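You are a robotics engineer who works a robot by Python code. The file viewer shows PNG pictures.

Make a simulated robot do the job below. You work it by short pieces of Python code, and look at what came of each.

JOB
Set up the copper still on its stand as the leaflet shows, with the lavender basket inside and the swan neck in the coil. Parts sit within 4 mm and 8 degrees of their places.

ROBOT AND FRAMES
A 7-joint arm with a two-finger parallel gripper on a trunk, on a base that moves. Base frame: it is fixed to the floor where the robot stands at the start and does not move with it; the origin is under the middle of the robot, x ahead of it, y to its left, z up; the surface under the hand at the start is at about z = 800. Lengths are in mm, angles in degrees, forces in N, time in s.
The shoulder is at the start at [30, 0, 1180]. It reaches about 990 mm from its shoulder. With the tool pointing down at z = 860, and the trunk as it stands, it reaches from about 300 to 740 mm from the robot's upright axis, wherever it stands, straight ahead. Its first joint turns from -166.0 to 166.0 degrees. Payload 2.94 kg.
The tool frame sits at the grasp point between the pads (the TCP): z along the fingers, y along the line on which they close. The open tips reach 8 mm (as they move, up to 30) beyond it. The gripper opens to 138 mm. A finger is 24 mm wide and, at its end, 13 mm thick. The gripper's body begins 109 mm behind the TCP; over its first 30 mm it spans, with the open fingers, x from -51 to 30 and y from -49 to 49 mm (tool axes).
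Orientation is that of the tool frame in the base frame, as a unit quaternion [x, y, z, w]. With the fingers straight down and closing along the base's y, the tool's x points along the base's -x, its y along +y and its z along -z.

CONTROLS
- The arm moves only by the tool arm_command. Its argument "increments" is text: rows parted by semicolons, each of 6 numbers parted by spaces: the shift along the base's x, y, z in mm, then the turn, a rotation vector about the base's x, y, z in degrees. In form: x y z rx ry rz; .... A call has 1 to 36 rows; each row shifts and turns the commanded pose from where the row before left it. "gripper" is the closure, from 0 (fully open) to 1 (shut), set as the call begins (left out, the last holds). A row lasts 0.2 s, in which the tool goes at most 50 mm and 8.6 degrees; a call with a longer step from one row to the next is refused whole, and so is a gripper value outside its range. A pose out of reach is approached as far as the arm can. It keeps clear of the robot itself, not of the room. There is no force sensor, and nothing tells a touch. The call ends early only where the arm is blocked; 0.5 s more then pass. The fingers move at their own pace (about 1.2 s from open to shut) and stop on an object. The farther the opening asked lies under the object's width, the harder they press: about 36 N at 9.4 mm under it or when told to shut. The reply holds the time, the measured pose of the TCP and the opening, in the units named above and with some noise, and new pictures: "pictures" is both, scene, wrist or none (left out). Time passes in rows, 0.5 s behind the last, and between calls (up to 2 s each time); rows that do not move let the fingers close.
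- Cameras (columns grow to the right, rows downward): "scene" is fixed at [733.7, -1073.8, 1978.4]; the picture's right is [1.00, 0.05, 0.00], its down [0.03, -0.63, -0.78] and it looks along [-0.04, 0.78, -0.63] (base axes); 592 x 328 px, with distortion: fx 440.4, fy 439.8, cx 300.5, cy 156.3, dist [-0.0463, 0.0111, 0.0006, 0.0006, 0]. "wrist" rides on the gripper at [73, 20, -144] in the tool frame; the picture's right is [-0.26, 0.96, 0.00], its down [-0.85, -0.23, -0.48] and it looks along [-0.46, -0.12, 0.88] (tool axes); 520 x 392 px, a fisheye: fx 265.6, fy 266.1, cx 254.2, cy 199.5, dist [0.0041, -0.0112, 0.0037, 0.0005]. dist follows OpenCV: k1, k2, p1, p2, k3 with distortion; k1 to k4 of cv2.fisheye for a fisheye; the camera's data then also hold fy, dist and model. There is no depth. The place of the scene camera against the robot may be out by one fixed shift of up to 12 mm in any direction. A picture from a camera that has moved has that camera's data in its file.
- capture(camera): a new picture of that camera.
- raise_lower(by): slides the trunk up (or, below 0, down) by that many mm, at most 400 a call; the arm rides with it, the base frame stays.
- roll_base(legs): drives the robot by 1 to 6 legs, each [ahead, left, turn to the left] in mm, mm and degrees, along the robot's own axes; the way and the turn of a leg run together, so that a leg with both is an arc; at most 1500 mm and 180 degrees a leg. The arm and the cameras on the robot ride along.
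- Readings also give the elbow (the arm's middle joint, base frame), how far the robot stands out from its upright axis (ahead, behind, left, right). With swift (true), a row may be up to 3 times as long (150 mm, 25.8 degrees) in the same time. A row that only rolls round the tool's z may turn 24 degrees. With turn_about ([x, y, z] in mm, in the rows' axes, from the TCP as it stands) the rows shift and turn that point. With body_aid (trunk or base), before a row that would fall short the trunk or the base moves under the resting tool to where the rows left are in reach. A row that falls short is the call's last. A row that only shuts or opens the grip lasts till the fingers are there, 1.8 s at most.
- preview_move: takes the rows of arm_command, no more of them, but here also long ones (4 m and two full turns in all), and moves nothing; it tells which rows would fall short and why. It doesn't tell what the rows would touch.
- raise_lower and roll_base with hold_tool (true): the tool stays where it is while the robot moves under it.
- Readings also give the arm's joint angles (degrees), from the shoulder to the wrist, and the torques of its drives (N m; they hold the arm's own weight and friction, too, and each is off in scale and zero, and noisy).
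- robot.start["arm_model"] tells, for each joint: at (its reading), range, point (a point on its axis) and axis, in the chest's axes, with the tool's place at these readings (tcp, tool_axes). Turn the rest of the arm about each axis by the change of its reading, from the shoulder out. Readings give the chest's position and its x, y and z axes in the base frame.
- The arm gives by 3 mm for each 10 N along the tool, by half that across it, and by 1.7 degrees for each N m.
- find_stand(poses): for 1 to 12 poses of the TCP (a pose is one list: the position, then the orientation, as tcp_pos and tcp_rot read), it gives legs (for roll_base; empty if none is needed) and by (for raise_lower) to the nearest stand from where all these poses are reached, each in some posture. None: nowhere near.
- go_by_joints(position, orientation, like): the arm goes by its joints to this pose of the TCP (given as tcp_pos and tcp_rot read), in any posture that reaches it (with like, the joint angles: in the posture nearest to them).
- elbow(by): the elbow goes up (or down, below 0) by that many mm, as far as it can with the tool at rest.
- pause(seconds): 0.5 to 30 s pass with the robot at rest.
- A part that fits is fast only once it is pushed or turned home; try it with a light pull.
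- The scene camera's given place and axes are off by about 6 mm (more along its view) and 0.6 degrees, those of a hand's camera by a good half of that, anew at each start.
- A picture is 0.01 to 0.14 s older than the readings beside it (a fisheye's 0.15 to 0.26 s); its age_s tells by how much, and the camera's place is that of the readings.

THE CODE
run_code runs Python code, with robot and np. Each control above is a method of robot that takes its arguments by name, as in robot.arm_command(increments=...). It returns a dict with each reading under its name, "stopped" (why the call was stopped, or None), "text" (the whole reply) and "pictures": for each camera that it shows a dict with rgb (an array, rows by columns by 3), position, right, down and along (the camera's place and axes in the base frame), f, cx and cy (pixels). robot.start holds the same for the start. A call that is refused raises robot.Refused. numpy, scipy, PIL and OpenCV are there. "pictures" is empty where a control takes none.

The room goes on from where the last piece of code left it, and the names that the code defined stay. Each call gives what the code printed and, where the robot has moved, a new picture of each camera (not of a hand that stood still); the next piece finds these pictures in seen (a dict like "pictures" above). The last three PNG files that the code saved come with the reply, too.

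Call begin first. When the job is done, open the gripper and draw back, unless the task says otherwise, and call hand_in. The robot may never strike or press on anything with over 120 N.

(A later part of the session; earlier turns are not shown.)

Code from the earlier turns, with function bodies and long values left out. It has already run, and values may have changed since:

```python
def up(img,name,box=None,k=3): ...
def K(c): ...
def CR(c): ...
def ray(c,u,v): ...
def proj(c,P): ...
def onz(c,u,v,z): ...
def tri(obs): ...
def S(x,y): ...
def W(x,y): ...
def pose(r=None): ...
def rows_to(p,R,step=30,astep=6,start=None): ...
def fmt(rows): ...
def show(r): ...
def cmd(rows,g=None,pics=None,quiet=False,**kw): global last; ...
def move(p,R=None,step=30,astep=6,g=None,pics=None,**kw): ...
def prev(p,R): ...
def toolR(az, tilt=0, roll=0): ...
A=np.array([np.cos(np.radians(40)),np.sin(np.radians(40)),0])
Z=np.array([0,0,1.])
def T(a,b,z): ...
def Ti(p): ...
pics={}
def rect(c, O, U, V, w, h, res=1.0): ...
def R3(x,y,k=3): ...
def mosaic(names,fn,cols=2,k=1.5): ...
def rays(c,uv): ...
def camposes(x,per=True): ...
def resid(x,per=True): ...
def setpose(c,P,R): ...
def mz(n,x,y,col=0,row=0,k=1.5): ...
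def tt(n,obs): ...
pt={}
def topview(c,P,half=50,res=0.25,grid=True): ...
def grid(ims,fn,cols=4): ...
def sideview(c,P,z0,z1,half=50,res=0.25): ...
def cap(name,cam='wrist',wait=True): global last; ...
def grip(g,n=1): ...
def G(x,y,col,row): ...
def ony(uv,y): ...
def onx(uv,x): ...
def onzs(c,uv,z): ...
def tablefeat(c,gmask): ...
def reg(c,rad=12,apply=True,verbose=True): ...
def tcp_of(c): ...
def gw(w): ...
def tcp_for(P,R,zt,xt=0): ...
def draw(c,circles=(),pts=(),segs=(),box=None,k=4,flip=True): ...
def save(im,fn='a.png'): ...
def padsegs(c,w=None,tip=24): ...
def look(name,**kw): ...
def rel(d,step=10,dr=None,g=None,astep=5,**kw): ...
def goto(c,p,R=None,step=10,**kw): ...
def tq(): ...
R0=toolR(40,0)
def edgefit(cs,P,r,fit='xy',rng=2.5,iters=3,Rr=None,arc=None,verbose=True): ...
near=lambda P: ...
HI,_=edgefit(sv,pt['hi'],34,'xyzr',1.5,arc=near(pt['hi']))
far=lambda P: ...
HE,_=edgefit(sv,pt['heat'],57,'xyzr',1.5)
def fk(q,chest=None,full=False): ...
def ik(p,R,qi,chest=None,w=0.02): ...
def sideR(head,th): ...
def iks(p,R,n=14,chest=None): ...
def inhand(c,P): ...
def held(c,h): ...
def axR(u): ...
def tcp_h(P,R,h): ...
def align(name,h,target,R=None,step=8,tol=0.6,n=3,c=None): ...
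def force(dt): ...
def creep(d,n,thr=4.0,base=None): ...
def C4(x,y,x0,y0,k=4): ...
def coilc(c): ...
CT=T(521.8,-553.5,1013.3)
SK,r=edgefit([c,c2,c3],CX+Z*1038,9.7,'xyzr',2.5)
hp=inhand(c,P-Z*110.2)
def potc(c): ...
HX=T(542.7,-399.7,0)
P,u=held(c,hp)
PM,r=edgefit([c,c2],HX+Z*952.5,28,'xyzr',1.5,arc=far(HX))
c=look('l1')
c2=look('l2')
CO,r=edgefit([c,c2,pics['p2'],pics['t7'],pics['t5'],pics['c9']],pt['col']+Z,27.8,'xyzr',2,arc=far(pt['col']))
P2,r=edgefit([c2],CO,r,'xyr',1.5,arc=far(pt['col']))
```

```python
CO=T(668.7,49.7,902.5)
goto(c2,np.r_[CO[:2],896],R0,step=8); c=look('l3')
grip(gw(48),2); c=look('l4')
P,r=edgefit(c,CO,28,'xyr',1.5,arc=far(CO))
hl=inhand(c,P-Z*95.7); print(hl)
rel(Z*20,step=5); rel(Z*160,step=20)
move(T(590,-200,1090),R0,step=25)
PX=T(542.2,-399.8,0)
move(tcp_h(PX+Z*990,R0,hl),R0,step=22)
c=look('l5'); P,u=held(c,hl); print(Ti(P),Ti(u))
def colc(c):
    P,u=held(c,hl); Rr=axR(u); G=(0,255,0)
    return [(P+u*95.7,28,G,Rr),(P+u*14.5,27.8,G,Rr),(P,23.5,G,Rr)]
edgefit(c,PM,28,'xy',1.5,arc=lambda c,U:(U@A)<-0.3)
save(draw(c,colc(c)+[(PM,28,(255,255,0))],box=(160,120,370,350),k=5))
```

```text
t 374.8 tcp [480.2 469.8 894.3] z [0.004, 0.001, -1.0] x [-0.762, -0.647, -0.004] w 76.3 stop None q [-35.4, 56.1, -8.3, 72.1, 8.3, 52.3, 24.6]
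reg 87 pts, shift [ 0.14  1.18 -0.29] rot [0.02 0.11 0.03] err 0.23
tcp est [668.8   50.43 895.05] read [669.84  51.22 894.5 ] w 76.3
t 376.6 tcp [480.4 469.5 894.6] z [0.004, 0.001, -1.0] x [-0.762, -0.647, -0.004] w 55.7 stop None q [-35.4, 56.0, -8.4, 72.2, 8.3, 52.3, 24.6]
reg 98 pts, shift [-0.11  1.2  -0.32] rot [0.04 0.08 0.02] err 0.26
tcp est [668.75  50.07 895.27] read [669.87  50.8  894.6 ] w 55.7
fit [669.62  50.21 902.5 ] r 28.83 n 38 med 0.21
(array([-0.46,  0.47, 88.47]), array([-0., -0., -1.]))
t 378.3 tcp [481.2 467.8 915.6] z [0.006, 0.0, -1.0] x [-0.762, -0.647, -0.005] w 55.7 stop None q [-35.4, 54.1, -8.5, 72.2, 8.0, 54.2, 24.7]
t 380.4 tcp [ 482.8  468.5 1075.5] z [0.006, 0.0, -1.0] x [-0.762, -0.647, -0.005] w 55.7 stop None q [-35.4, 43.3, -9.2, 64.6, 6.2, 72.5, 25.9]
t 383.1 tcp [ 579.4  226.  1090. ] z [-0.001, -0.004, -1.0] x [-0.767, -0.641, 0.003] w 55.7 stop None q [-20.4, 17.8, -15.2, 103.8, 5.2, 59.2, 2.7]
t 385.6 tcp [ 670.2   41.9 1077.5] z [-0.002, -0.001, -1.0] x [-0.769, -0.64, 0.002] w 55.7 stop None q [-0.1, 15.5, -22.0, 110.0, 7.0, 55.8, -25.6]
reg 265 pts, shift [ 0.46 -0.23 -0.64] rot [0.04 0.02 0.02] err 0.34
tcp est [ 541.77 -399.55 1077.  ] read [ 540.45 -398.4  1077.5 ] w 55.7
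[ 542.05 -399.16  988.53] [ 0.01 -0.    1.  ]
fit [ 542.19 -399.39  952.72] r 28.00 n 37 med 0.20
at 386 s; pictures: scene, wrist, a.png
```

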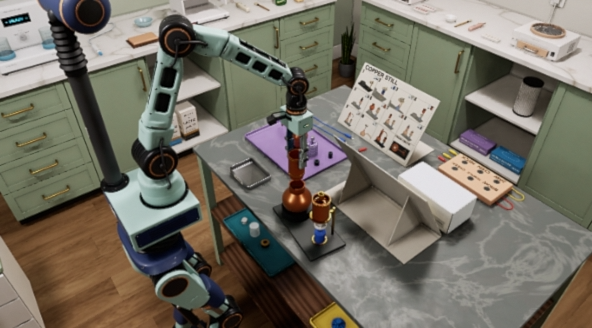

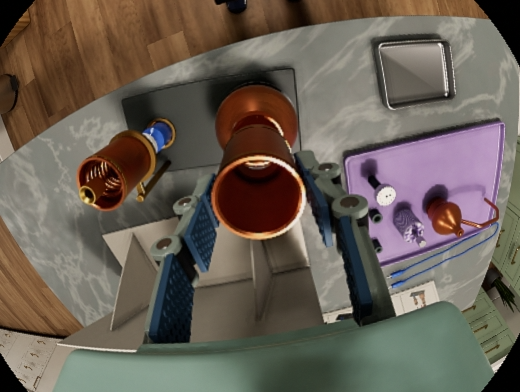

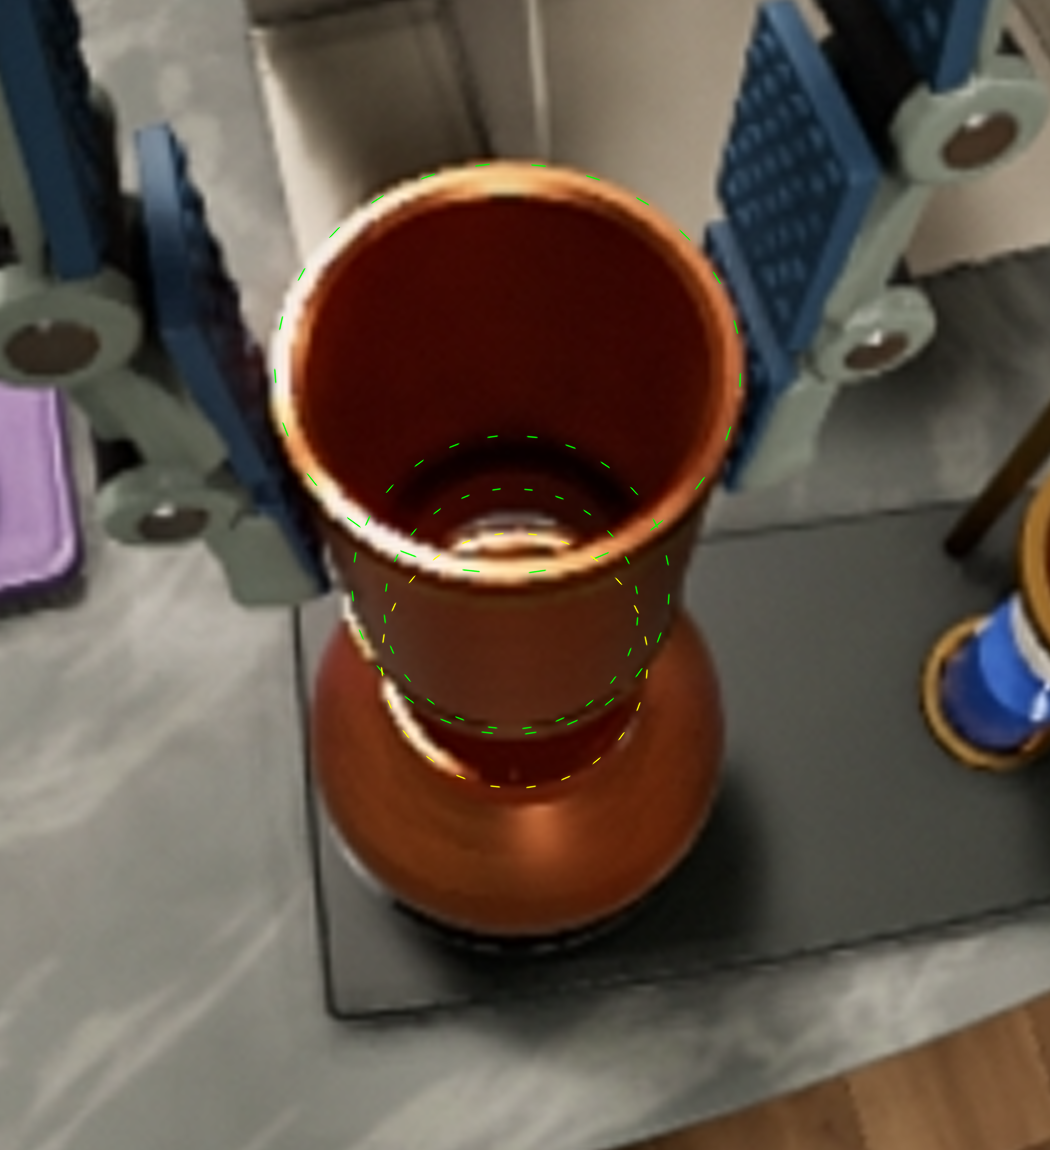

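```python
hl=(hl[0]+np.array([0.6,0,0]),hl[1]); PX=T(542.2,-399.6,0)
c=align('l6',hl,PX+Z*957,c=c,step=8,tol=0.7)
b=creep(-Z*2,14,thr=4.5)
c=look('l7'); P,u=held(c,hl); print(Ti(P),Ti(u))
save(draw(c,colc(c)+[(PM,28,(255,255,0))],box=(160,120,370,350),k=5))
```

```text
part at [ 541.45 -399.16  988.53] err [  0.75  -0.44 -31.53] tilt [-0.16 -0.38  0.  ]
reg 241 pts, shift [ 0.87 -0.58  0.22] rot [-0.03 -0.08 -0.03] err 0.34
tcp est [ 542.95 -400.22 1045.89] read [ 542.73 -400.05 1047.  ] w 55.7
  part at [ 542.67 -399.86  957.42] err [-0.47  0.26 -0.42] tilt [-0.14 -0.36  0.  ]
0 [ 543.56 -400.62 1043.6 ] F [0. 0. 0.] 55.7
1 [ 543.78 -399.89 1042.4 ] F [ 0.  -0.  -0.3] 55.7
2 [ 543.76 -401.31 1039.1 ] F [ 0.  -0.1 -0.8] 55.7
3 [ 541.76 -400.42 1037.6 ] F [-0.2  0.1  0.4] 55.7
4 [ 543.08 -400.09 1035.7 ] F [ 0.  -0.1 -1.2] 55.7
5 [ 543.02 -400.17 1035.  ] F [ 0.1 -0.2 -0.9] 55.7
6 [ 543.79 -399.25 1033.3 ] F [-0.2  0.   0.7] 55.7
7 [ 543.83 -400.45 1029.7 ] F [ 0.1 -0.  -1.4] 55.7
8 [ 542.35 -399.87 1027.7 ] F [ 0.2  0.6 -0.4] 55.7
9 [ 542.52 -400.92 1025.9 ] F [-0.   0.7 -0.5] 55.7
10 [ 542.64 -399.85 1026.  ] F [-0.6  0.   2. ] 55.7
11 [ 542.35 -399.87 1025.8 ] F [-1.2  1.   8.2] 55.7
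touch
reg 235 pts, shift [1.04 0.47 0.  ] rot [-0.04  0.01 -0.01] err 0.34
tcp est [ 542.64 -400.79 1024.94] read [ 542.34 -399.73 1025.8 ] w 55.7
[ 542.55 -400.44  936.47] [ 0. -0.  1.]
at 395 s; pictures: scene, wrist, a.png
```

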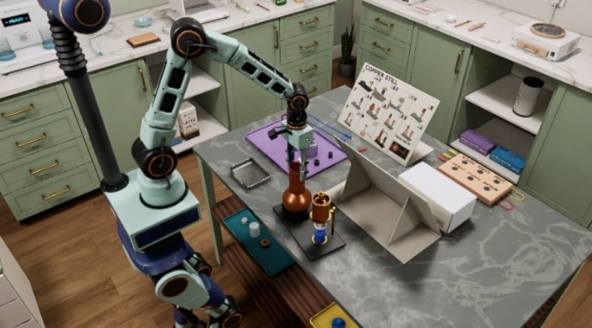

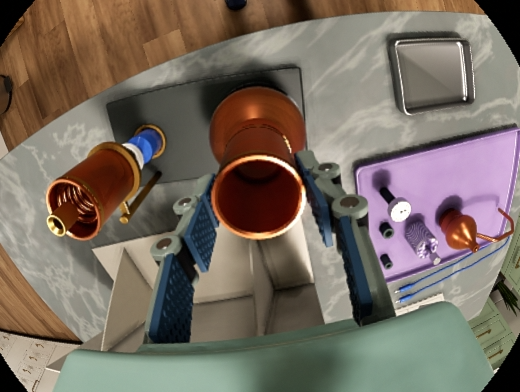

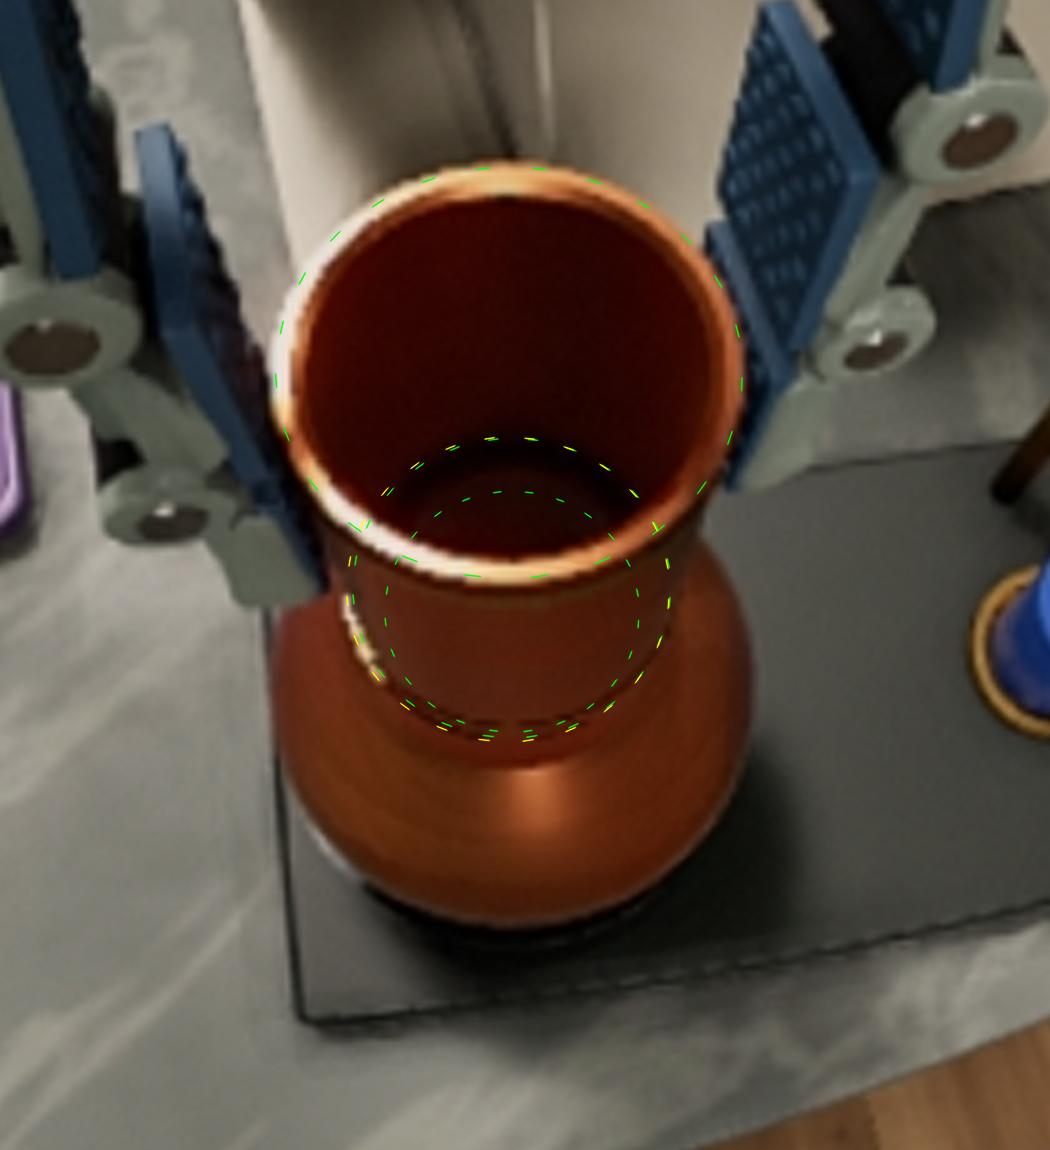

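```python
rel(Z*2.5); grip(gw(76),2); rel(Z*50,step=10); c=look('l8')
rel(Z*10+T(72,-18,0),step=15); c2=look('l9')
CM,r=edgefit([c,c2],PX+Z*1032.3,28,'xyzr',1.5,arc=far(PX))
im=draw(c2,[(CM,28),(CM,24.5),(CM-Z*78,24.5,(255,255,0))],k=6,flip=False); u0,v0=(proj(c2,CM)[0]*6).astype(int)
im=np.pad(im,((400,400),(400,400),(0,0)))[v0+50:v0+750,u0+50:u0+750]; save((255*(im/255.)**0.55).astype(np.uint8),'b.png')
move(T(640,-250,1090),R0,step=25,g=gw(36))
Rq=toolR(40,0)
move(T(805,-158.6,990),Rq,step=25); c=look('q1')
move(T(805,-158.6,942),Rq,step=15); c2=look('q2')
KB,r=edgefit([c,c2,pics['b1'],pics['b4'],pics['k3'],pics['k8'],pics['c3']],pt['basket']+Z,7.6,'xyzr',1.5,arc=far(pt['basket']))
save(draw(c2,[(KB,7.6),(KB-Z*15,7.6),(KB-Z*37,23.3),(KB-Z*92,23.3)],segs=padsegs(c2),box=(170,130,350,310),k=6))
```

```text
t 395.0 tcp [ 672.4   42.4 1025.8] z [0.0, 0.0, -1.0] x [-0.769, -0.64, -0.0] w 55.7 stop None q [1.4, 20.4, -20.7, 113.2, 9.5, 48.0, -27.8]
t 395.8 tcp [ 674.    41.9 1023.5] z [0.0, 0.0, -1.0] x [-0.769, -0.64, -0.0] w 76.0 stop None q [1.4, 20.5, -20.7, 113.3, 9.5, 47.9, -27.8]
t 397.2 tcp [ 673.1   41.7 1077.3] z [0.001, -0.002, -1.0] x [-0.769, -0.64, 0.001] w 76.0 stop None q [0.4, 15.7, -21.5, 110.0, 6.9, 55.4, -25.5]
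reg 309 pts, shift [ 0.11 -1.09 -0.67] rot [ 0.01 -0.03 -0.04] err 0.30
tcp est [ 542.51 -400.51 1075.14] read [ 542.42 -400.58 1076.8 ] w 76.0
t 399.2 tcp [ 741.2   74.9 1084.6] z [-0.003, -0.003, -1.0] x [-0.769, -0.64, 0.004] w 76.0 stop None q [1.6, 26.5, -22.1, 93.2, 10.8, 62.5, -27.0]
reg 257 pts, shift [0.49 0.13 0.14] rot [ 0.02 -0.03 -0.05] err 0.33
tcp est [ 616.25 -418.87 1084.33] read [ 615.99 -418.84 1084.8 ] w 76.0
fit [ 542.59 -400.58 1031.81] r 28.35 n 121 med 0.10
t 401.5 tcp [ 649.4  219.2 1089.3] z [0.001, -0.002, -1.0] x [-0.769, -0.64, 0.001] w 35.8 stop None q [-14.9, 25.0, -17.7, 93.9, 8.2, 62.5, -5.6]
t 403.8 tcp [719.6 396.4 989.2] z [-0.001, -0.003, -1.0] x [-0.765, -0.645, 0.003] w 35.8 stop None q [-14.3, 61.9, -14.7, 44.4, 13.3, 75.1, 2.8]
reg 368 pts, shift [-0.53  0.56 -0.41] rot [-0.09  0.11 -0.  ] err 0.31
tcp est [ 806.76 -158.08  989.89] read [ 806.6 -158.7  990.8] w 35.8
t 405.5 tcp [717.2 395.3 943.1] z [0.002, 0.001, -1.0] x [-0.762, -0.647, -0.002] w 35.8 stop None q [-14.5, 64.0, -14.0, 48.3, 13.5, 68.9, 2.4]
reg 314 pts, shift [ 0.02  0.07 -0.84] rot [-0.02  0.08 -0.04] err 0.34
tcp est [ 804.22 -158.07  941.77] read [ 803.59 -158.4   942.9 ] w 35.8
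fit [ 804.91 -158.29  898.92] r 7.46 n 326 med 0.25
at 406 s; pictures: scene, wrist, b.png, a.png
```

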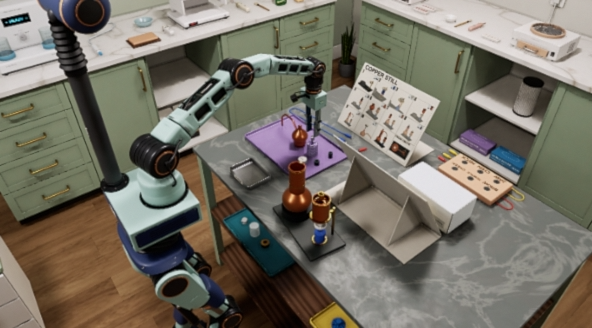

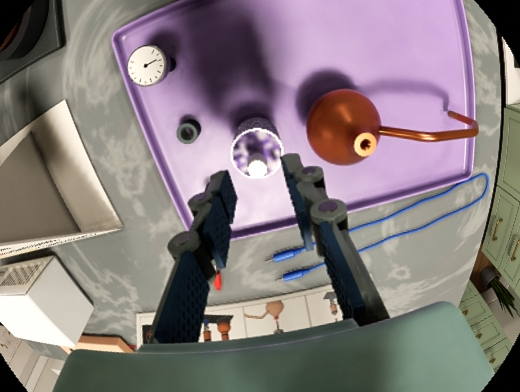

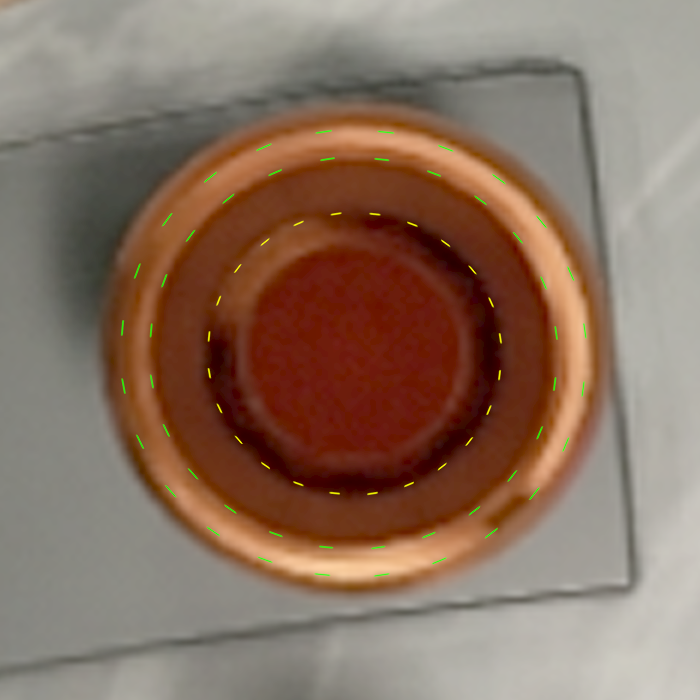

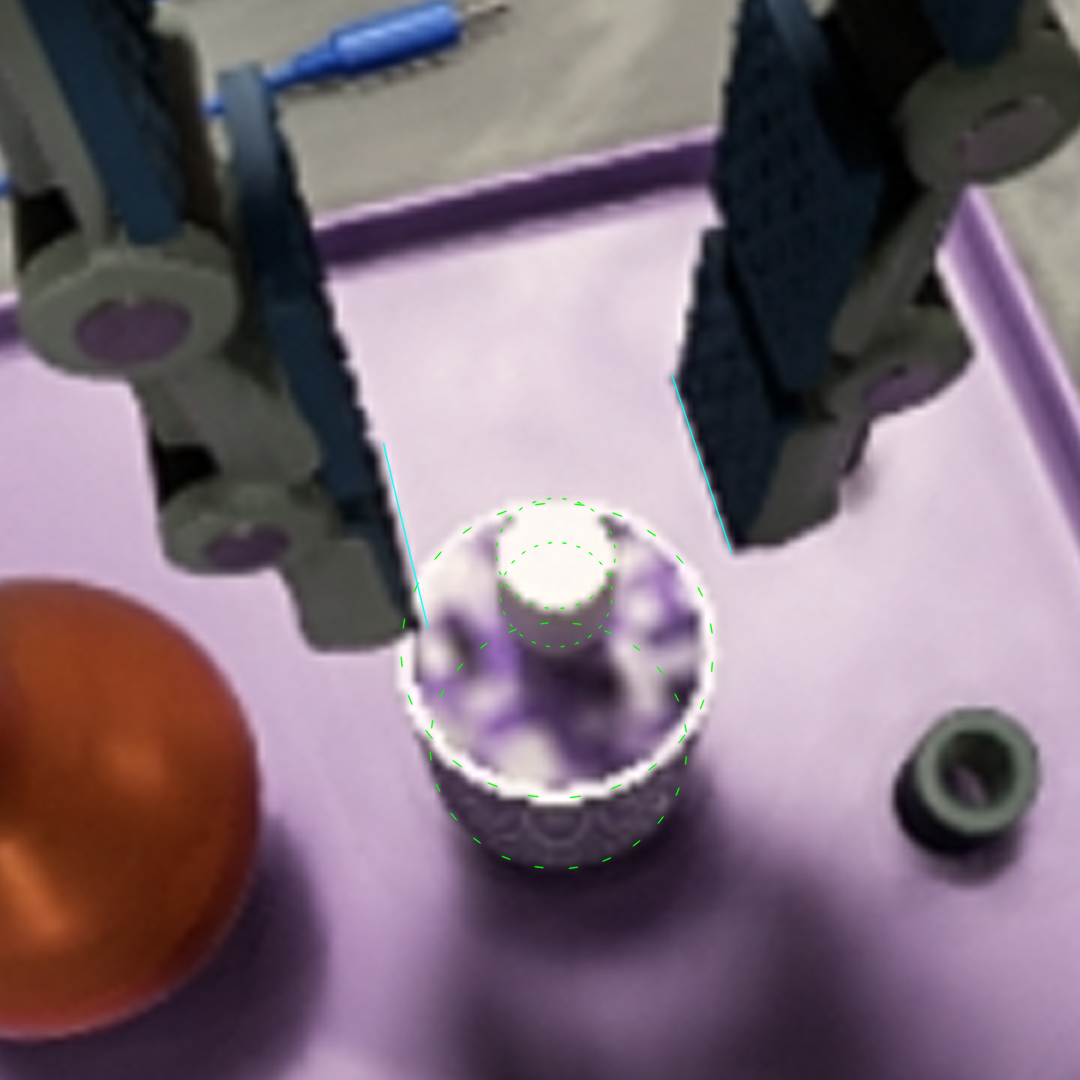

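```python
KB=T(804.9,-158.3,898.9)
goto(c2,np.r_[KB[:2],920],Rq,step=8,g=gw(30)); c=look('q3')
goto(c,np.r_[KB[:2],912],Rq,step=4); c=look('q4')
grip(gw(8),2); c=look('q5')
P,r=edgefit(c,KB-Z*37.5,23.3,'xyr',1.5,arc=lambda c,U:(U@A)<-0.3)
hq=inhand(c,KB-Z*92); print(hq)
rel(Z*20,step=5); c=look('q6')
rel(Z*70,step=15); c=look('q7')
def basc(c):
    P,u=held(c,hq); Rr=axR(u); G=(0,255,0)
    return [(P+u*92,7.5,G,Rr),(P+u*54.5,23.3,G,Rr),(P,23,G,Rr)]
grid([draw(pics[n],basc(pics[n]),box=(200,160,320,290),k=4) for n in('q4','q5','q6','q7')],'a.png',4)
```

```text
t 407.0 tcp [720.3 395.8 919. ] z [0.0, 0.0, -1.0] x [-0.769, -0.639, -0.0] w 30.1 stop None q [-14.3, 66.1, -13.8, 48.0, 13.7, 67.2, 2.8]
reg 301 pts, shift [0.21 0.91 0.11] rot [-0.02 -0.02 -0.03] err 0.34
tcp est [ 805.35 -158.71  918.97] read [ 806.18 -159.66  919.5 ] w 30.1
t 408.3 tcp [718.2 396.5 912.1] z [0.001, 0.009, -1.0] x [-0.765, -0.645, -0.007] w 30.1 stop None q [-14.2, 66.2, -13.4, 48.9, 13.8, 65.7, 2.1]
reg 298 pts, shift [ 0.67 -0.24 -0.82] rot [ 0.02  0.15 -0.07] err 0.33
tcp est [ 805.14 -157.42  911.59] read [ 804.83 -158.    912.1 ] w 30.1
t 410.0 tcp [718.1 396.3 912. ] z [0.001, 0.009, -1.0] x [-0.765, -0.645, -0.007] w 15.6 stop None q [-14.2, 66.2, -13.4, 48.9, 13.9, 65.7, 2.1]
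reg 303 pts, shift [ 0.49 -0.07 -0.95] rot [ 0.02  0.11 -0.07] err 0.35
tcp est [ 805.08 -157.34  911.49] read [ 804.83 -158.    912.  ] w 15.6
fit [ 803.58 -158.6   861.4 ] r 22.05 n 29 med 0.38
(array([  0.73,  -1.61, 104.58]), array([-0.01,  0.01, -1.  ]))
t 411.8 tcp [716.8 396.2 932.8] z [0.001, 0.009, -1.0] x [-0.765, -0.645, -0.007] w 15.6 stop None q [-14.3, 64.1, -13.5, 49.5, 13.5, 67.2, 2.2]
reg 325 pts, shift [ 0.89 -0.93  0.75] rot [ 0.04 -0.04  0.06] err 0.33
tcp est [ 803.68 -157.44  932.66] read [ 803.97 -157.01  932.6 ] w 15.6
t 413.7 tcp [ 716.4  396.2 1003.1] z [0.001, 0.009, -1.0] x [-0.765, -0.645, -0.007] w 15.6 stop None q [-14.2, 59.7, -13.7, 46.2, 12.6, 74.8, 2.9]
reg 352 pts, shift [-0.6   1.03  1.  ] rot [-0.05  0.12 -0.03] err 0.30
tcp est [ 803.45 -156.77 1003.47] read [ 803.6  -156.83 1002.8 ] w 15.6
at 414 s; pictures: scene, wrist, a.png
```

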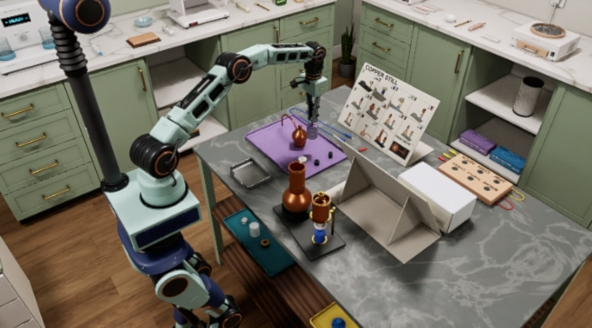

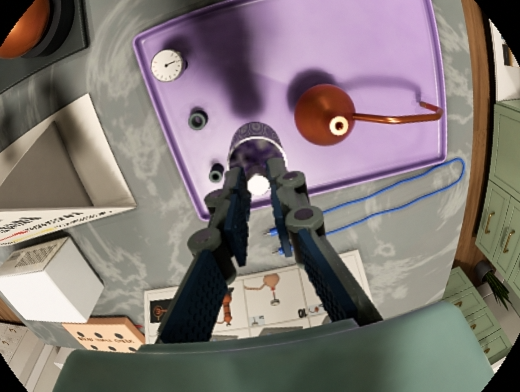

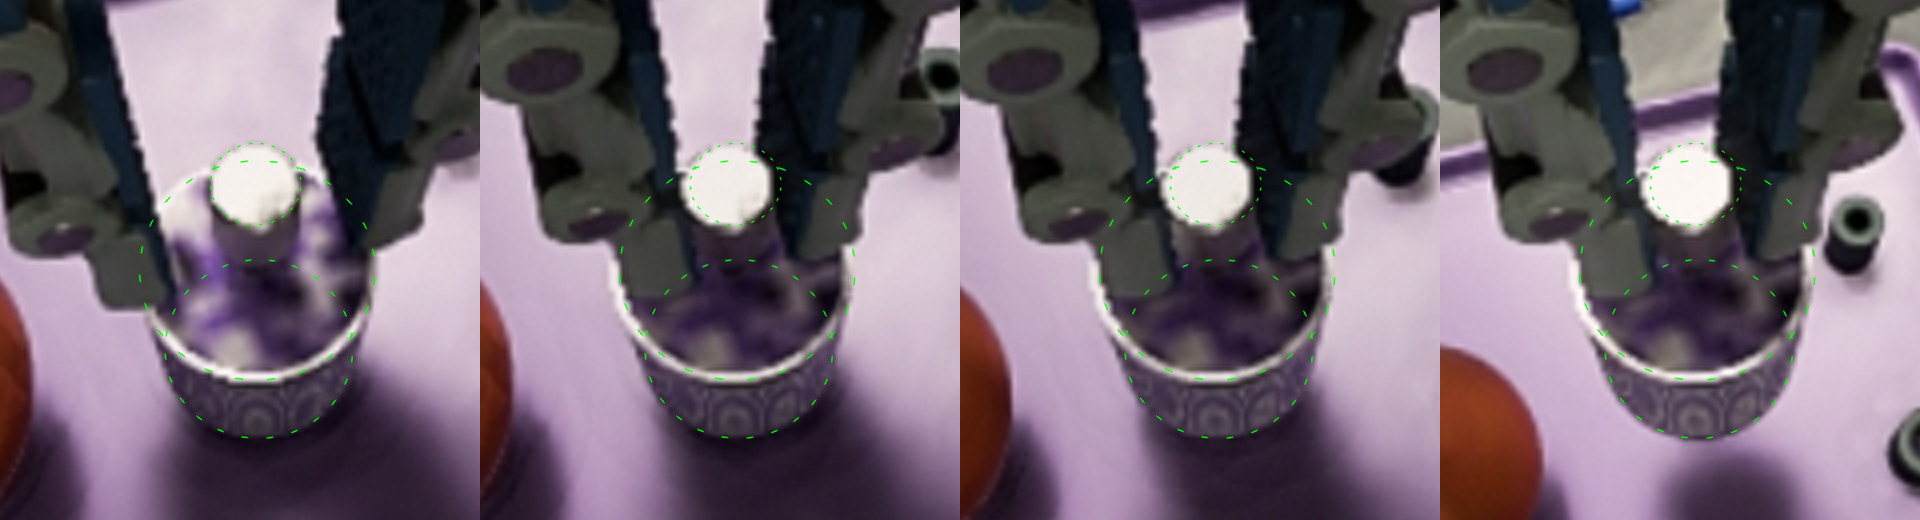

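```python
hq=(np.array([0.8,-0.3,104.6]),np.array([-0.006,0.003,-1.0]))
move(T(700,-200,1110),R0,step=22)
move(T(590,-290,1175),R0,step=22)
CMX=T(542.6,-400.5,0)
move(tcp_h(CMX+Z*1062,R0,hq),R0,step=20)
c=look('q8'); P,u=held(c,hq); print(Ti(P),Ti(u))
edgefit(c,CM,28.2,'xy',1.5,arc=lambda c,U:(U@A)<-0.1)
c=align('q9',hq,CMX+Z*1036,c=c,step=8,tol=0.5)
grid([draw(pics[n],basc(pics[n])+[(CM,28.2,(255,255,0)),(CM,24.4,(255,255,0))],box=(200,160,320,310),k=6) for n in('q8','q9')],'a.png',2)
```

```text
t 416.2 tcp [ 664.8  297.3 1110.1] z [-0.001, -0.003, -1.0] x [-0.763, -0.646, 0.003] w 15.6 stop None q [-17.3, 34.1, -17.4, 75.7, 10.2, 72.0, -1.4]
t 418.2 tcp [ 639.1  155.9 1175. ] z [-0.005, -0.004, -1.0] x [-0.767, -0.641, 0.006] w 15.6 stop None q [-13.6, 13.5, -20.8, 95.4, 4.9, 72.3, -8.6]
t 419.8 tcp [ 671.8   39.2 1166.6] z [0.003, 0.003, -1.0] x [-0.767, -0.641, -0.004] w 15.6 stop None q [-3.5, 9.7, -25.7, 101.7, 4.7, 69.3, -24.0]
reg 290 pts, shift [ 0.23 -0.68  0.53] rot [ 0.05 -0.01 -0.05] err 0.28
tcp est [ 540.39 -401.13 1166.03] read [ 540.15 -401.41 1166.6 ] w 15.6
[ 540.21 -401.36 1061.43] [0. 0. 1.]
fit [ 541.95 -399.95 1031.81] r 28.20 n 34 med 0.51
  part at [ 540.21 -401.36 1061.43] err [  2.39   0.86 -25.43] tilt [ 0.14 -0.01  0.  ]
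reg 288 pts, shift [-0.01 -0.37  0.38] rot [ 0.07  0.02 -0.05] err 0.29
tcp est [ 544.26 -400.63 1140.94] read [ 544.34 -400.62 1141.1 ] w 15.6
  part at [ 544.03 -400.83 1036.34] err [-1.43  0.33 -0.34] tilt [ 0.12 -0.03  0.  ]
reg 304 pts, shift [-0.64 -1.64 -0.6 ] rot [ 0.09 -0.12  0.02] err 0.28
tcp est [ 543.12 -399.77 1140.67] read [ 542.73 -399.27 1140.5 ] w 15.6
  part at [ 542.9  -399.99 1036.06] err [-0.3  -0.51 -0.06] tilt [ 0.13 -0.02  0.  ]
reg 292 pts, shift [-0.72 -0.68 -0.06] rot [ 0.05  0.07 -0.04] err 0.29
tcp est [ 542.51 -400.7  1140.32] read [ 542.76 -400.47 1140.6 ] w 15.6
  part at [ 542.31 -400.91 1035.72] err [0.29 0.41 0.28]
at 424 s; pictures: scene, wrist, a.png
```

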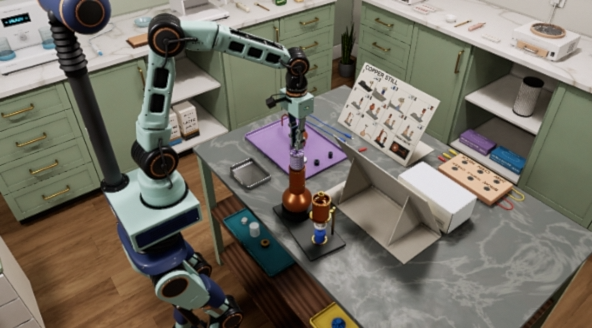

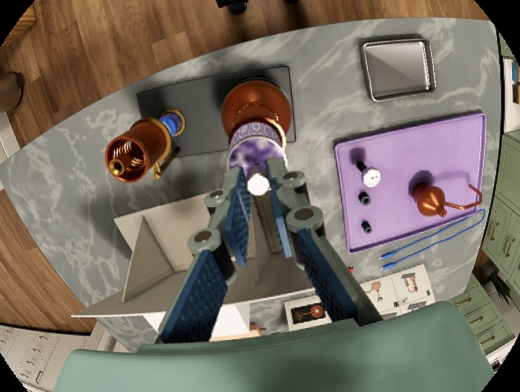

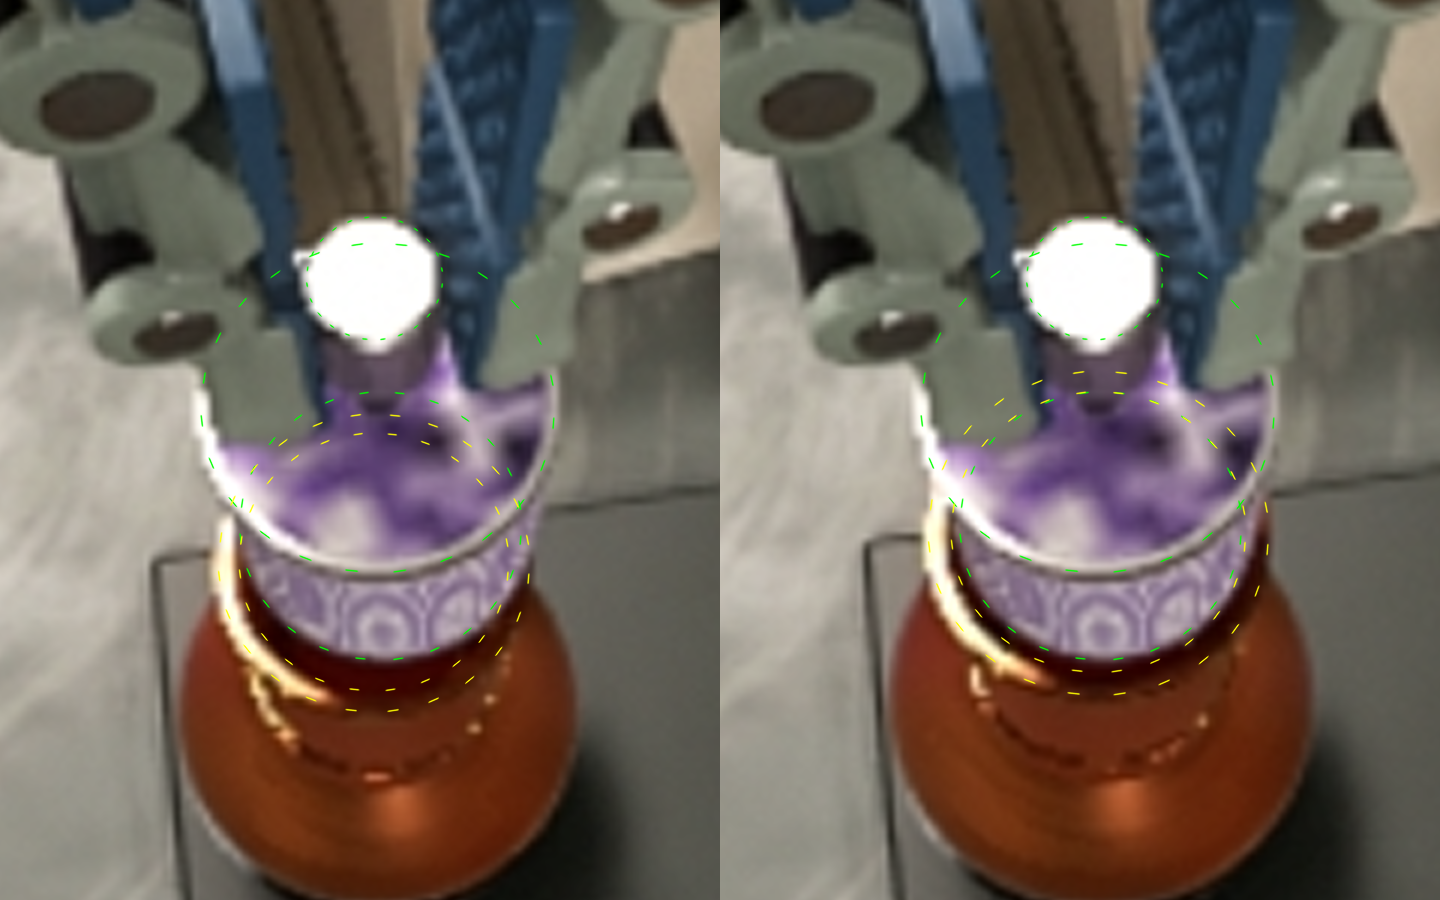

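```python
rel(T(0.2,0.4,0))
b=creep(-Z*2,6,thr=2.5)
c=look('q10'); P,u=held(c,hq); print(Ti(P),Ti(u))
if P[2]<1026:
    b=creep(-Z*4,14,thr=2.8)
    c=look('q11'); P,u=held(c,hq); print(Ti(P),Ti(u))
save(draw(c,basc(c)+[(CM,28.2,(255,255,0)),(CM,24.4,(255,255,0))],box=(190,150,330,320),k=6))
```

```text
t 424.3 tcp [ 672.7   42.4 1140.2] z [0.003, 0.003, -1.0] x [-0.767, -0.641, -0.004] w 15.6 stop None q [-3.3, 11.4, -25.3, 104.2, 5.5, 65.4, -24.4]
0 [ 543.3  -399.36 1138.5 ] F [0. 0. 0.] 15.6
1 [ 544.3 -400.2 1135.4] F [ 0.  -0.2 -0.3] 15.6
2 [ 543.67 -399.54 1134.  ] F [ 0.1 -0.1 -0.6] 15.6
3 [ 543.75 -399.61 1132.9 ] F [ 0.2  0.2 -0.3] 15.6
4 [ 544.48 -399.83 1130.7 ] F [ 0.1  0.  -0.2] 15.6
5 [ 543.38 -399.43 1127.6 ] F [0.  0.1 0.4] 15.6
reg 283 pts, shift [0.21 0.5  0.08] rot [0.07 0.06 0.03] err 0.33
tcp est [ 543.84 -400.28 1128.21] read [ 543.38 -399.43 1127.7 ] w 15.6
[ 543.58 -400.45 1023.6 ] [0. 0. 1.]
0 [ 544.48 -400.61 1123.4 ] F [0. 0. 0.] 15.6
1 [ 543.29 -399.22 1120.9 ] F [-0.1 -0.  -0.6] 15.6
2 [ 544.79 -399.3  1116.3 ] F [-0.3  0.1  0.3] 15.6
3 [ 543.31 -400.28 1112.6 ] F [-0.1  0.2 -0.4] 15.6
4 [ 543.2 -399.8 1108.5] F [ 0.1  0.4 -0.4] 15.6
5 [ 544.01 -399.3  1104.7 ] F [ 0.4 -0.1 -0.6] 15.6
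6 [ 543.87 -399.31 1101.3 ] F [0.2 0.1 0.6] 15.6
7 [ 543.87 -398.53 1096.7 ] F [-0.1  0.1  0.2] 15.6
8 [ 543.21 -398.23 1092.8 ] F [0.2 0.2 1.2] 15.6
9 [ 544.01 -400.08 1088.4 ] F [-0.1  0.2  0.1] 15.6
10 [ 544.43 -399.26 1084.2 ] F [0.1 0.2 0.7] 15.6
11 [ 543.46 -398.71 1080.5 ] F [-0.1  0.2  0.3] 15.6
12 [ 542.65 -399.99 1076.3 ] F [ 0.4 -0.1  0.3] 15.6
13 [ 542.66 -399.35 1072.3 ] F [ 0.1 -0.1  1.1] 15.6
reg 275 pts, shift [-0.23 -0.87 -0.51] rot [ 0.   -0.12 -0.08] err 0.31
tcp est [ 543.44 -399.64 1071.97] read [ 542.74 -399.41 1072.  ] w 15.6
[ 543.11 -399.81  967.37] [0. 0. 1.]
at 436 s; pictures: scene, wrist, a.png
```

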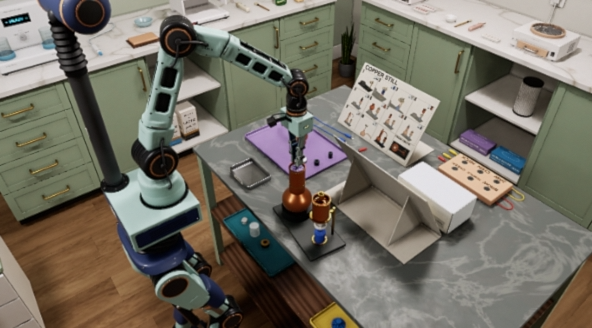

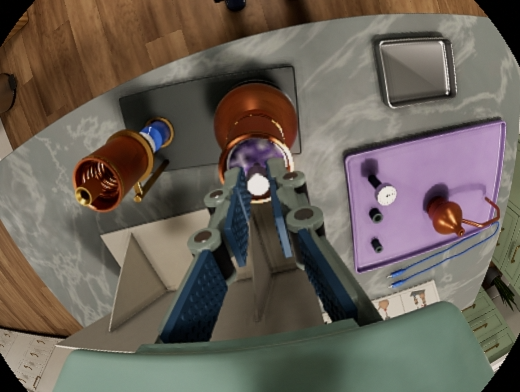

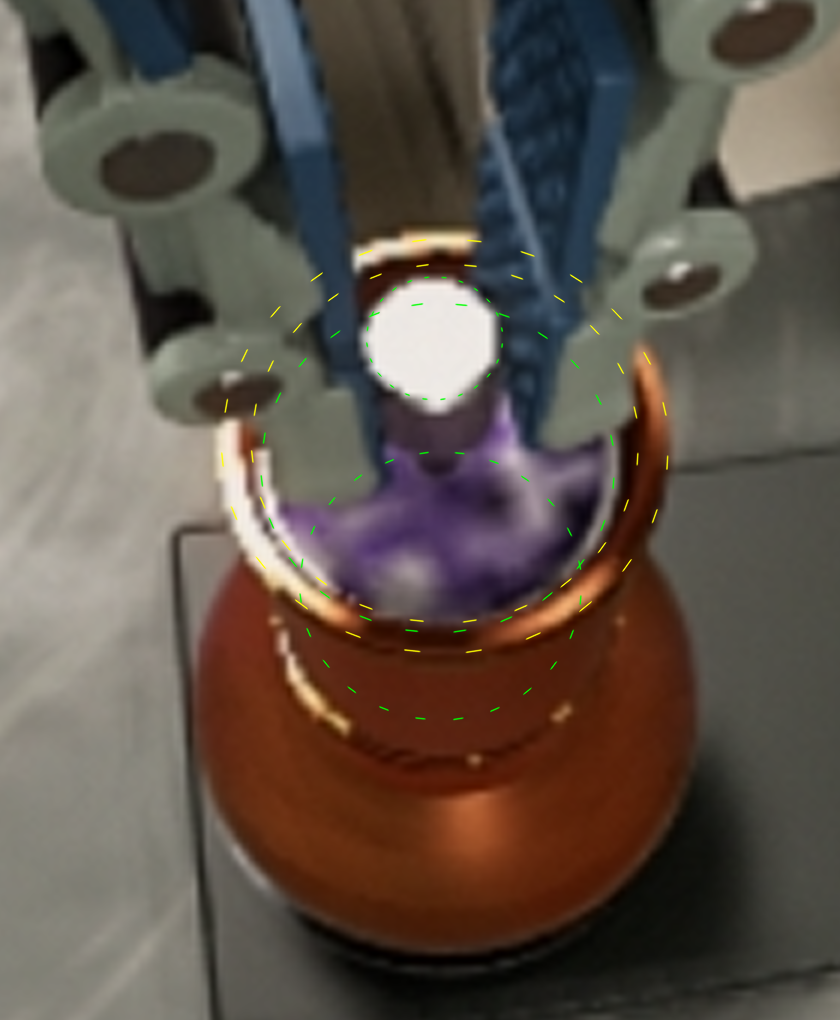

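```python
rel(T(-0.4,-0.5,-2))
b=creep(-Z*1.7,10,thr=3)
c=look('q12'); P,u=held(c,hq); print(Ti(P),Ti(u),'finger tips z',tcp_of(c)[0][2]-24)
save(draw(c,basc(c)[:1]+[(CM,28.2,(255,255,0))],segs=padsegs(c),box=(190,150,330,320),k=6))
```

```text
t 436.9 tcp [ 673.6   43.4 1069.4] z [0.003, 0.003, -1.0] x [-0.767, -0.641, -0.004] w 15.6 stop None q [-1.9, 16.3, -24.1, 110.5, 8.3, 54.6, -26.7]
0 [ 542.35 -399.87 1069.5 ] F [0. 0. 0.] 15.6
1 [ 543.81 -400.31 1066.8 ] F [ 0.   0.1 -0.1] 15.6
2 [ 542.8 -400.9 1065.2] F [-0.   0.   0.8] 15.6
3 [ 543.84 -399.81 1063.7 ] F [ 0.1 -0.  -0.6] 15.6
4 [ 541.61 -400.29 1061.9 ] F [ 0.4 -0.2 -0.4] 15.6
5 [ 541.61 -400.29 1061.9 ] F [-0.2  0.1  3. ] 15.6
6 [ 542.93 -400.74 1062.2 ] F [-0.5 -0.4  7.1] 15.6
touch
reg 290 pts, shift [ 0.65 -0.76 -0.52] rot [ 0.06 -0.03 -0.03] err 0.31
tcp est [ 542.33 -401.32 1061.13] read [ 542.8 -400.9 1062.2] w 15.6
[ 542.37 -401.54  956.52] [-0.  0.  1.] finger tips z 1037.1259149599225
at 441 s; pictures: scene, wrist, a.png
```

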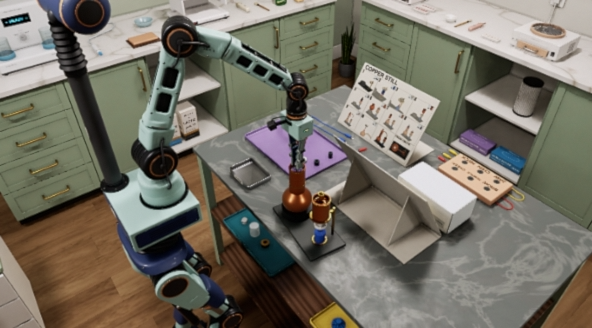

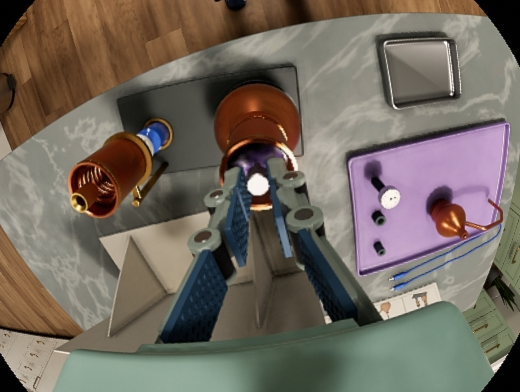

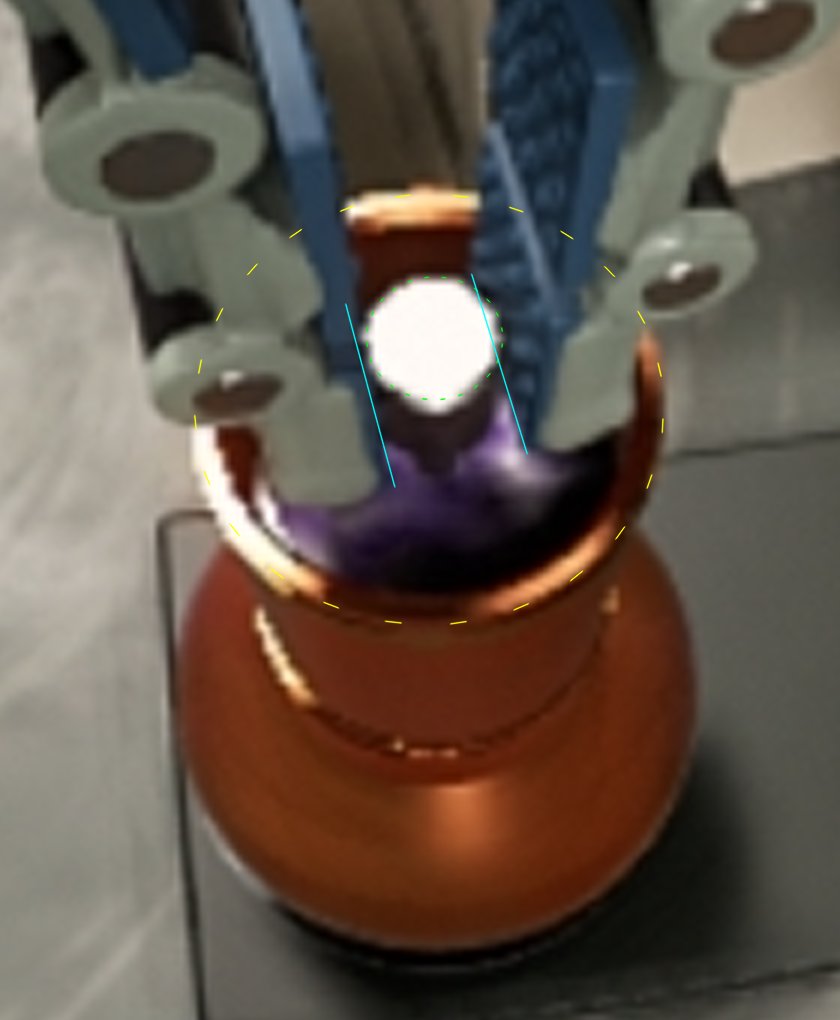

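```python
rel(Z*2.5); grip(gw(27),2); rel(Z*40,step=8); c=look('q13')
rel(Z*10+T(40,-75,0),step=15,g=gw(90)); c2=look('q14')
move(T(530,-340,1120),R0,step=20); c3=look('q15')
edgefit([c,c2,c3],CMX+Z*1048.5,7.5,'xyzr',2,arc=far(CMX))
CM,r=edgefit([c,c2,c3],CM,28.2,'xyzr',1.5,arc=far(CMX))
SK,r=edgefit([c,c2,c3],SK,9.8,'xyzr',2)
move(T(680,-120,1090),R0,step=30)
move(T(790,-10,1000),toolR(40,8),step=25); c=look('h1')
move(T(790,-30,1000),toolR(40+60,0),step=25,astep=8); c=look('h2')
move(T(780,-50,990),toolR(40+95,0),step=25,astep=8); c=look('h3')
HT,r=edgefit([pics[n] for n in ['h1','h2','h3','p2','k3','b1','q2']],pt['head']+Z,8.5,'xyzr',1.5,arc=far(pt['head']))
ims=[]
for n in ['h1','h2','h3','l2','t3','p2']:
    cc=pics[n]; im=draw(cc,[],pts=[pt['tip']],k=8,flip=False); u0,v0=proj(cc,pt['tip'])[0].astype(int); print(n,u0-25,v0-25)
    ims.append(np.pad(im,((200,200),(200,200),(0,0)))[v0*8:v0*8+400,u0*8:u0*8+400].copy())
grid(ims,'a.png',3)
```

```text
t 441.1 tcp [ 673.6   41.9 1062.2] z [0.002, 0.005, -1.0] x [-0.767, -0.641, -0.005] w 15.6 stop None q [-1.4, 16.9, -24.0, 111.2, 8.7, 53.3, -27.4]
t 441.9 tcp [ 673.4   41.8 1062.2] z [0.004, 0.006, -1.0] x [-0.767, -0.641, -0.007] w 26.8 stop None q [-1.4, 16.9, -24.0, 111.2, 8.7, 53.2, -27.3]
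t 443.3 tcp [ 674.2   42.5 1101.2] z [0.004, 0.006, -1.0] x [-0.767, -0.641, -0.007] w 26.8 stop None q [-2.1, 13.8, -24.3, 107.9, 6.8, 59.3, -25.6]
reg 282 pts, shift [-0.47 -0.59 -0.15] rot [ 0.02  0.04 -0.  ] err 0.30
tcp est [ 543.73 -401.14 1101.07] read [ 543.72 -400.89 1101.  ] w 26.8
t 445.5 tcp [ 753.    11.  1110.6] z [-0.001, 0.004, -1.0] x [-0.767, -0.641, -0.001] w 89.7 stop None q [4.9, 24.2, -27.2, 93.0, 12.1, 65.7, -35.6]
reg 281 pts, shift [-0.1  -0.05  0.09] rot [ 0.14  0.05 -0.11] err 0.27
tcp est [ 583.47 -474.38 1110.61] read [ 583.68 -475.54 1110.7 ] w 89.7
t 448.0 tcp [ 625.2   83.  1122. ] z [0.003, 0.003, -1.0] x [-0.766, -0.643, -0.004] w 89.7 stop None q [-10.3, 8.1, -23.5, 111.5, 3.8, 60.8, -15.4]
reg 356 pts, shift [ 0.59 -0.28 -0.64] rot [ 0.   -0.08  0.04] err 0.29
tcp est [ 531.68 -339.17 1120.78] read [ 532.27 -338.15 1122.  ] w 89.7
fit [ 541.51 -400.92 1048.26] r 7.21 n 141 med 0.30
fit [ 542.53 -400.28 1033.63] r 28.47 n 132 med 0.19
fit [ 520.3  -553.54 1038.33] r 9.49 n 236 med 0.28
t 450.8 tcp [ 595.5  343.3 1090. ] z [0.001, -0.004, -1.0] x [-0.767, -0.641, 0.001] w 89.7 stop None q [-25.1, 33.5, -15.5, 80.0, 8.8, 67.9, 8.1]
t 452.9 tcp [612.8 498.7 997.4] z [0.106, 0.083, -0.991] x [-0.757, -0.64, -0.134] w 89.7 stop None q [-28.2, 57.8, -13.8, 51.4, 9.6, 64.6, 17.0]
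reg 321 pts, shift [ 0.27  1.61 -1.19] rot [0.06 0.1  0.03] err 0.28
tcp est [789.1  -10.51 997.99] read [789.77 -11.82 997.7 ] w 89.7
t 455.7 tcp [ 624.4  485.  1000.5] z [-0.004, 0.008, -1.0] x [0.17, -0.985, -0.009] w 89.7 stop None q [-19.9, 65.2, -1.3, 34.8, 1.5, 79.7, -41.4]
reg 298 pts, shift [-0.79  1.4   0.94] rot [ 0.01  0.05 -0.05] err 0.35
tcp est [ 790.37  -28.48 1000.86] read [ 790.07  -29.83 1000.3 ] w 89.7
t 457.7 tcp [630.  464.2 990. ] z [-0.001, -0.002, -1.0] x [0.707, -0.707, 0.001] w 89.7 stop None q [-16.7, 60.8, 4.2, 45.4, -3.9, 73.9, -75.9]
reg 229 pts, shift [ 0.89 -0.16  0.5 ] rot [ 0.03 -0.05  0.  ] err 0.36
tcp est [779.82 -48.99 990.81] read [780.75 -49.02 989.9 ] w 89.7
fit [799.73 -74.96 910.26] r 9.49 n 327 med 0.29
h1 300 87
h2 272 167
h3 222 195
l2 281 217
t3 316 120
p2 344 176
at 458 s; pictures: scene, wrist, a.png
```

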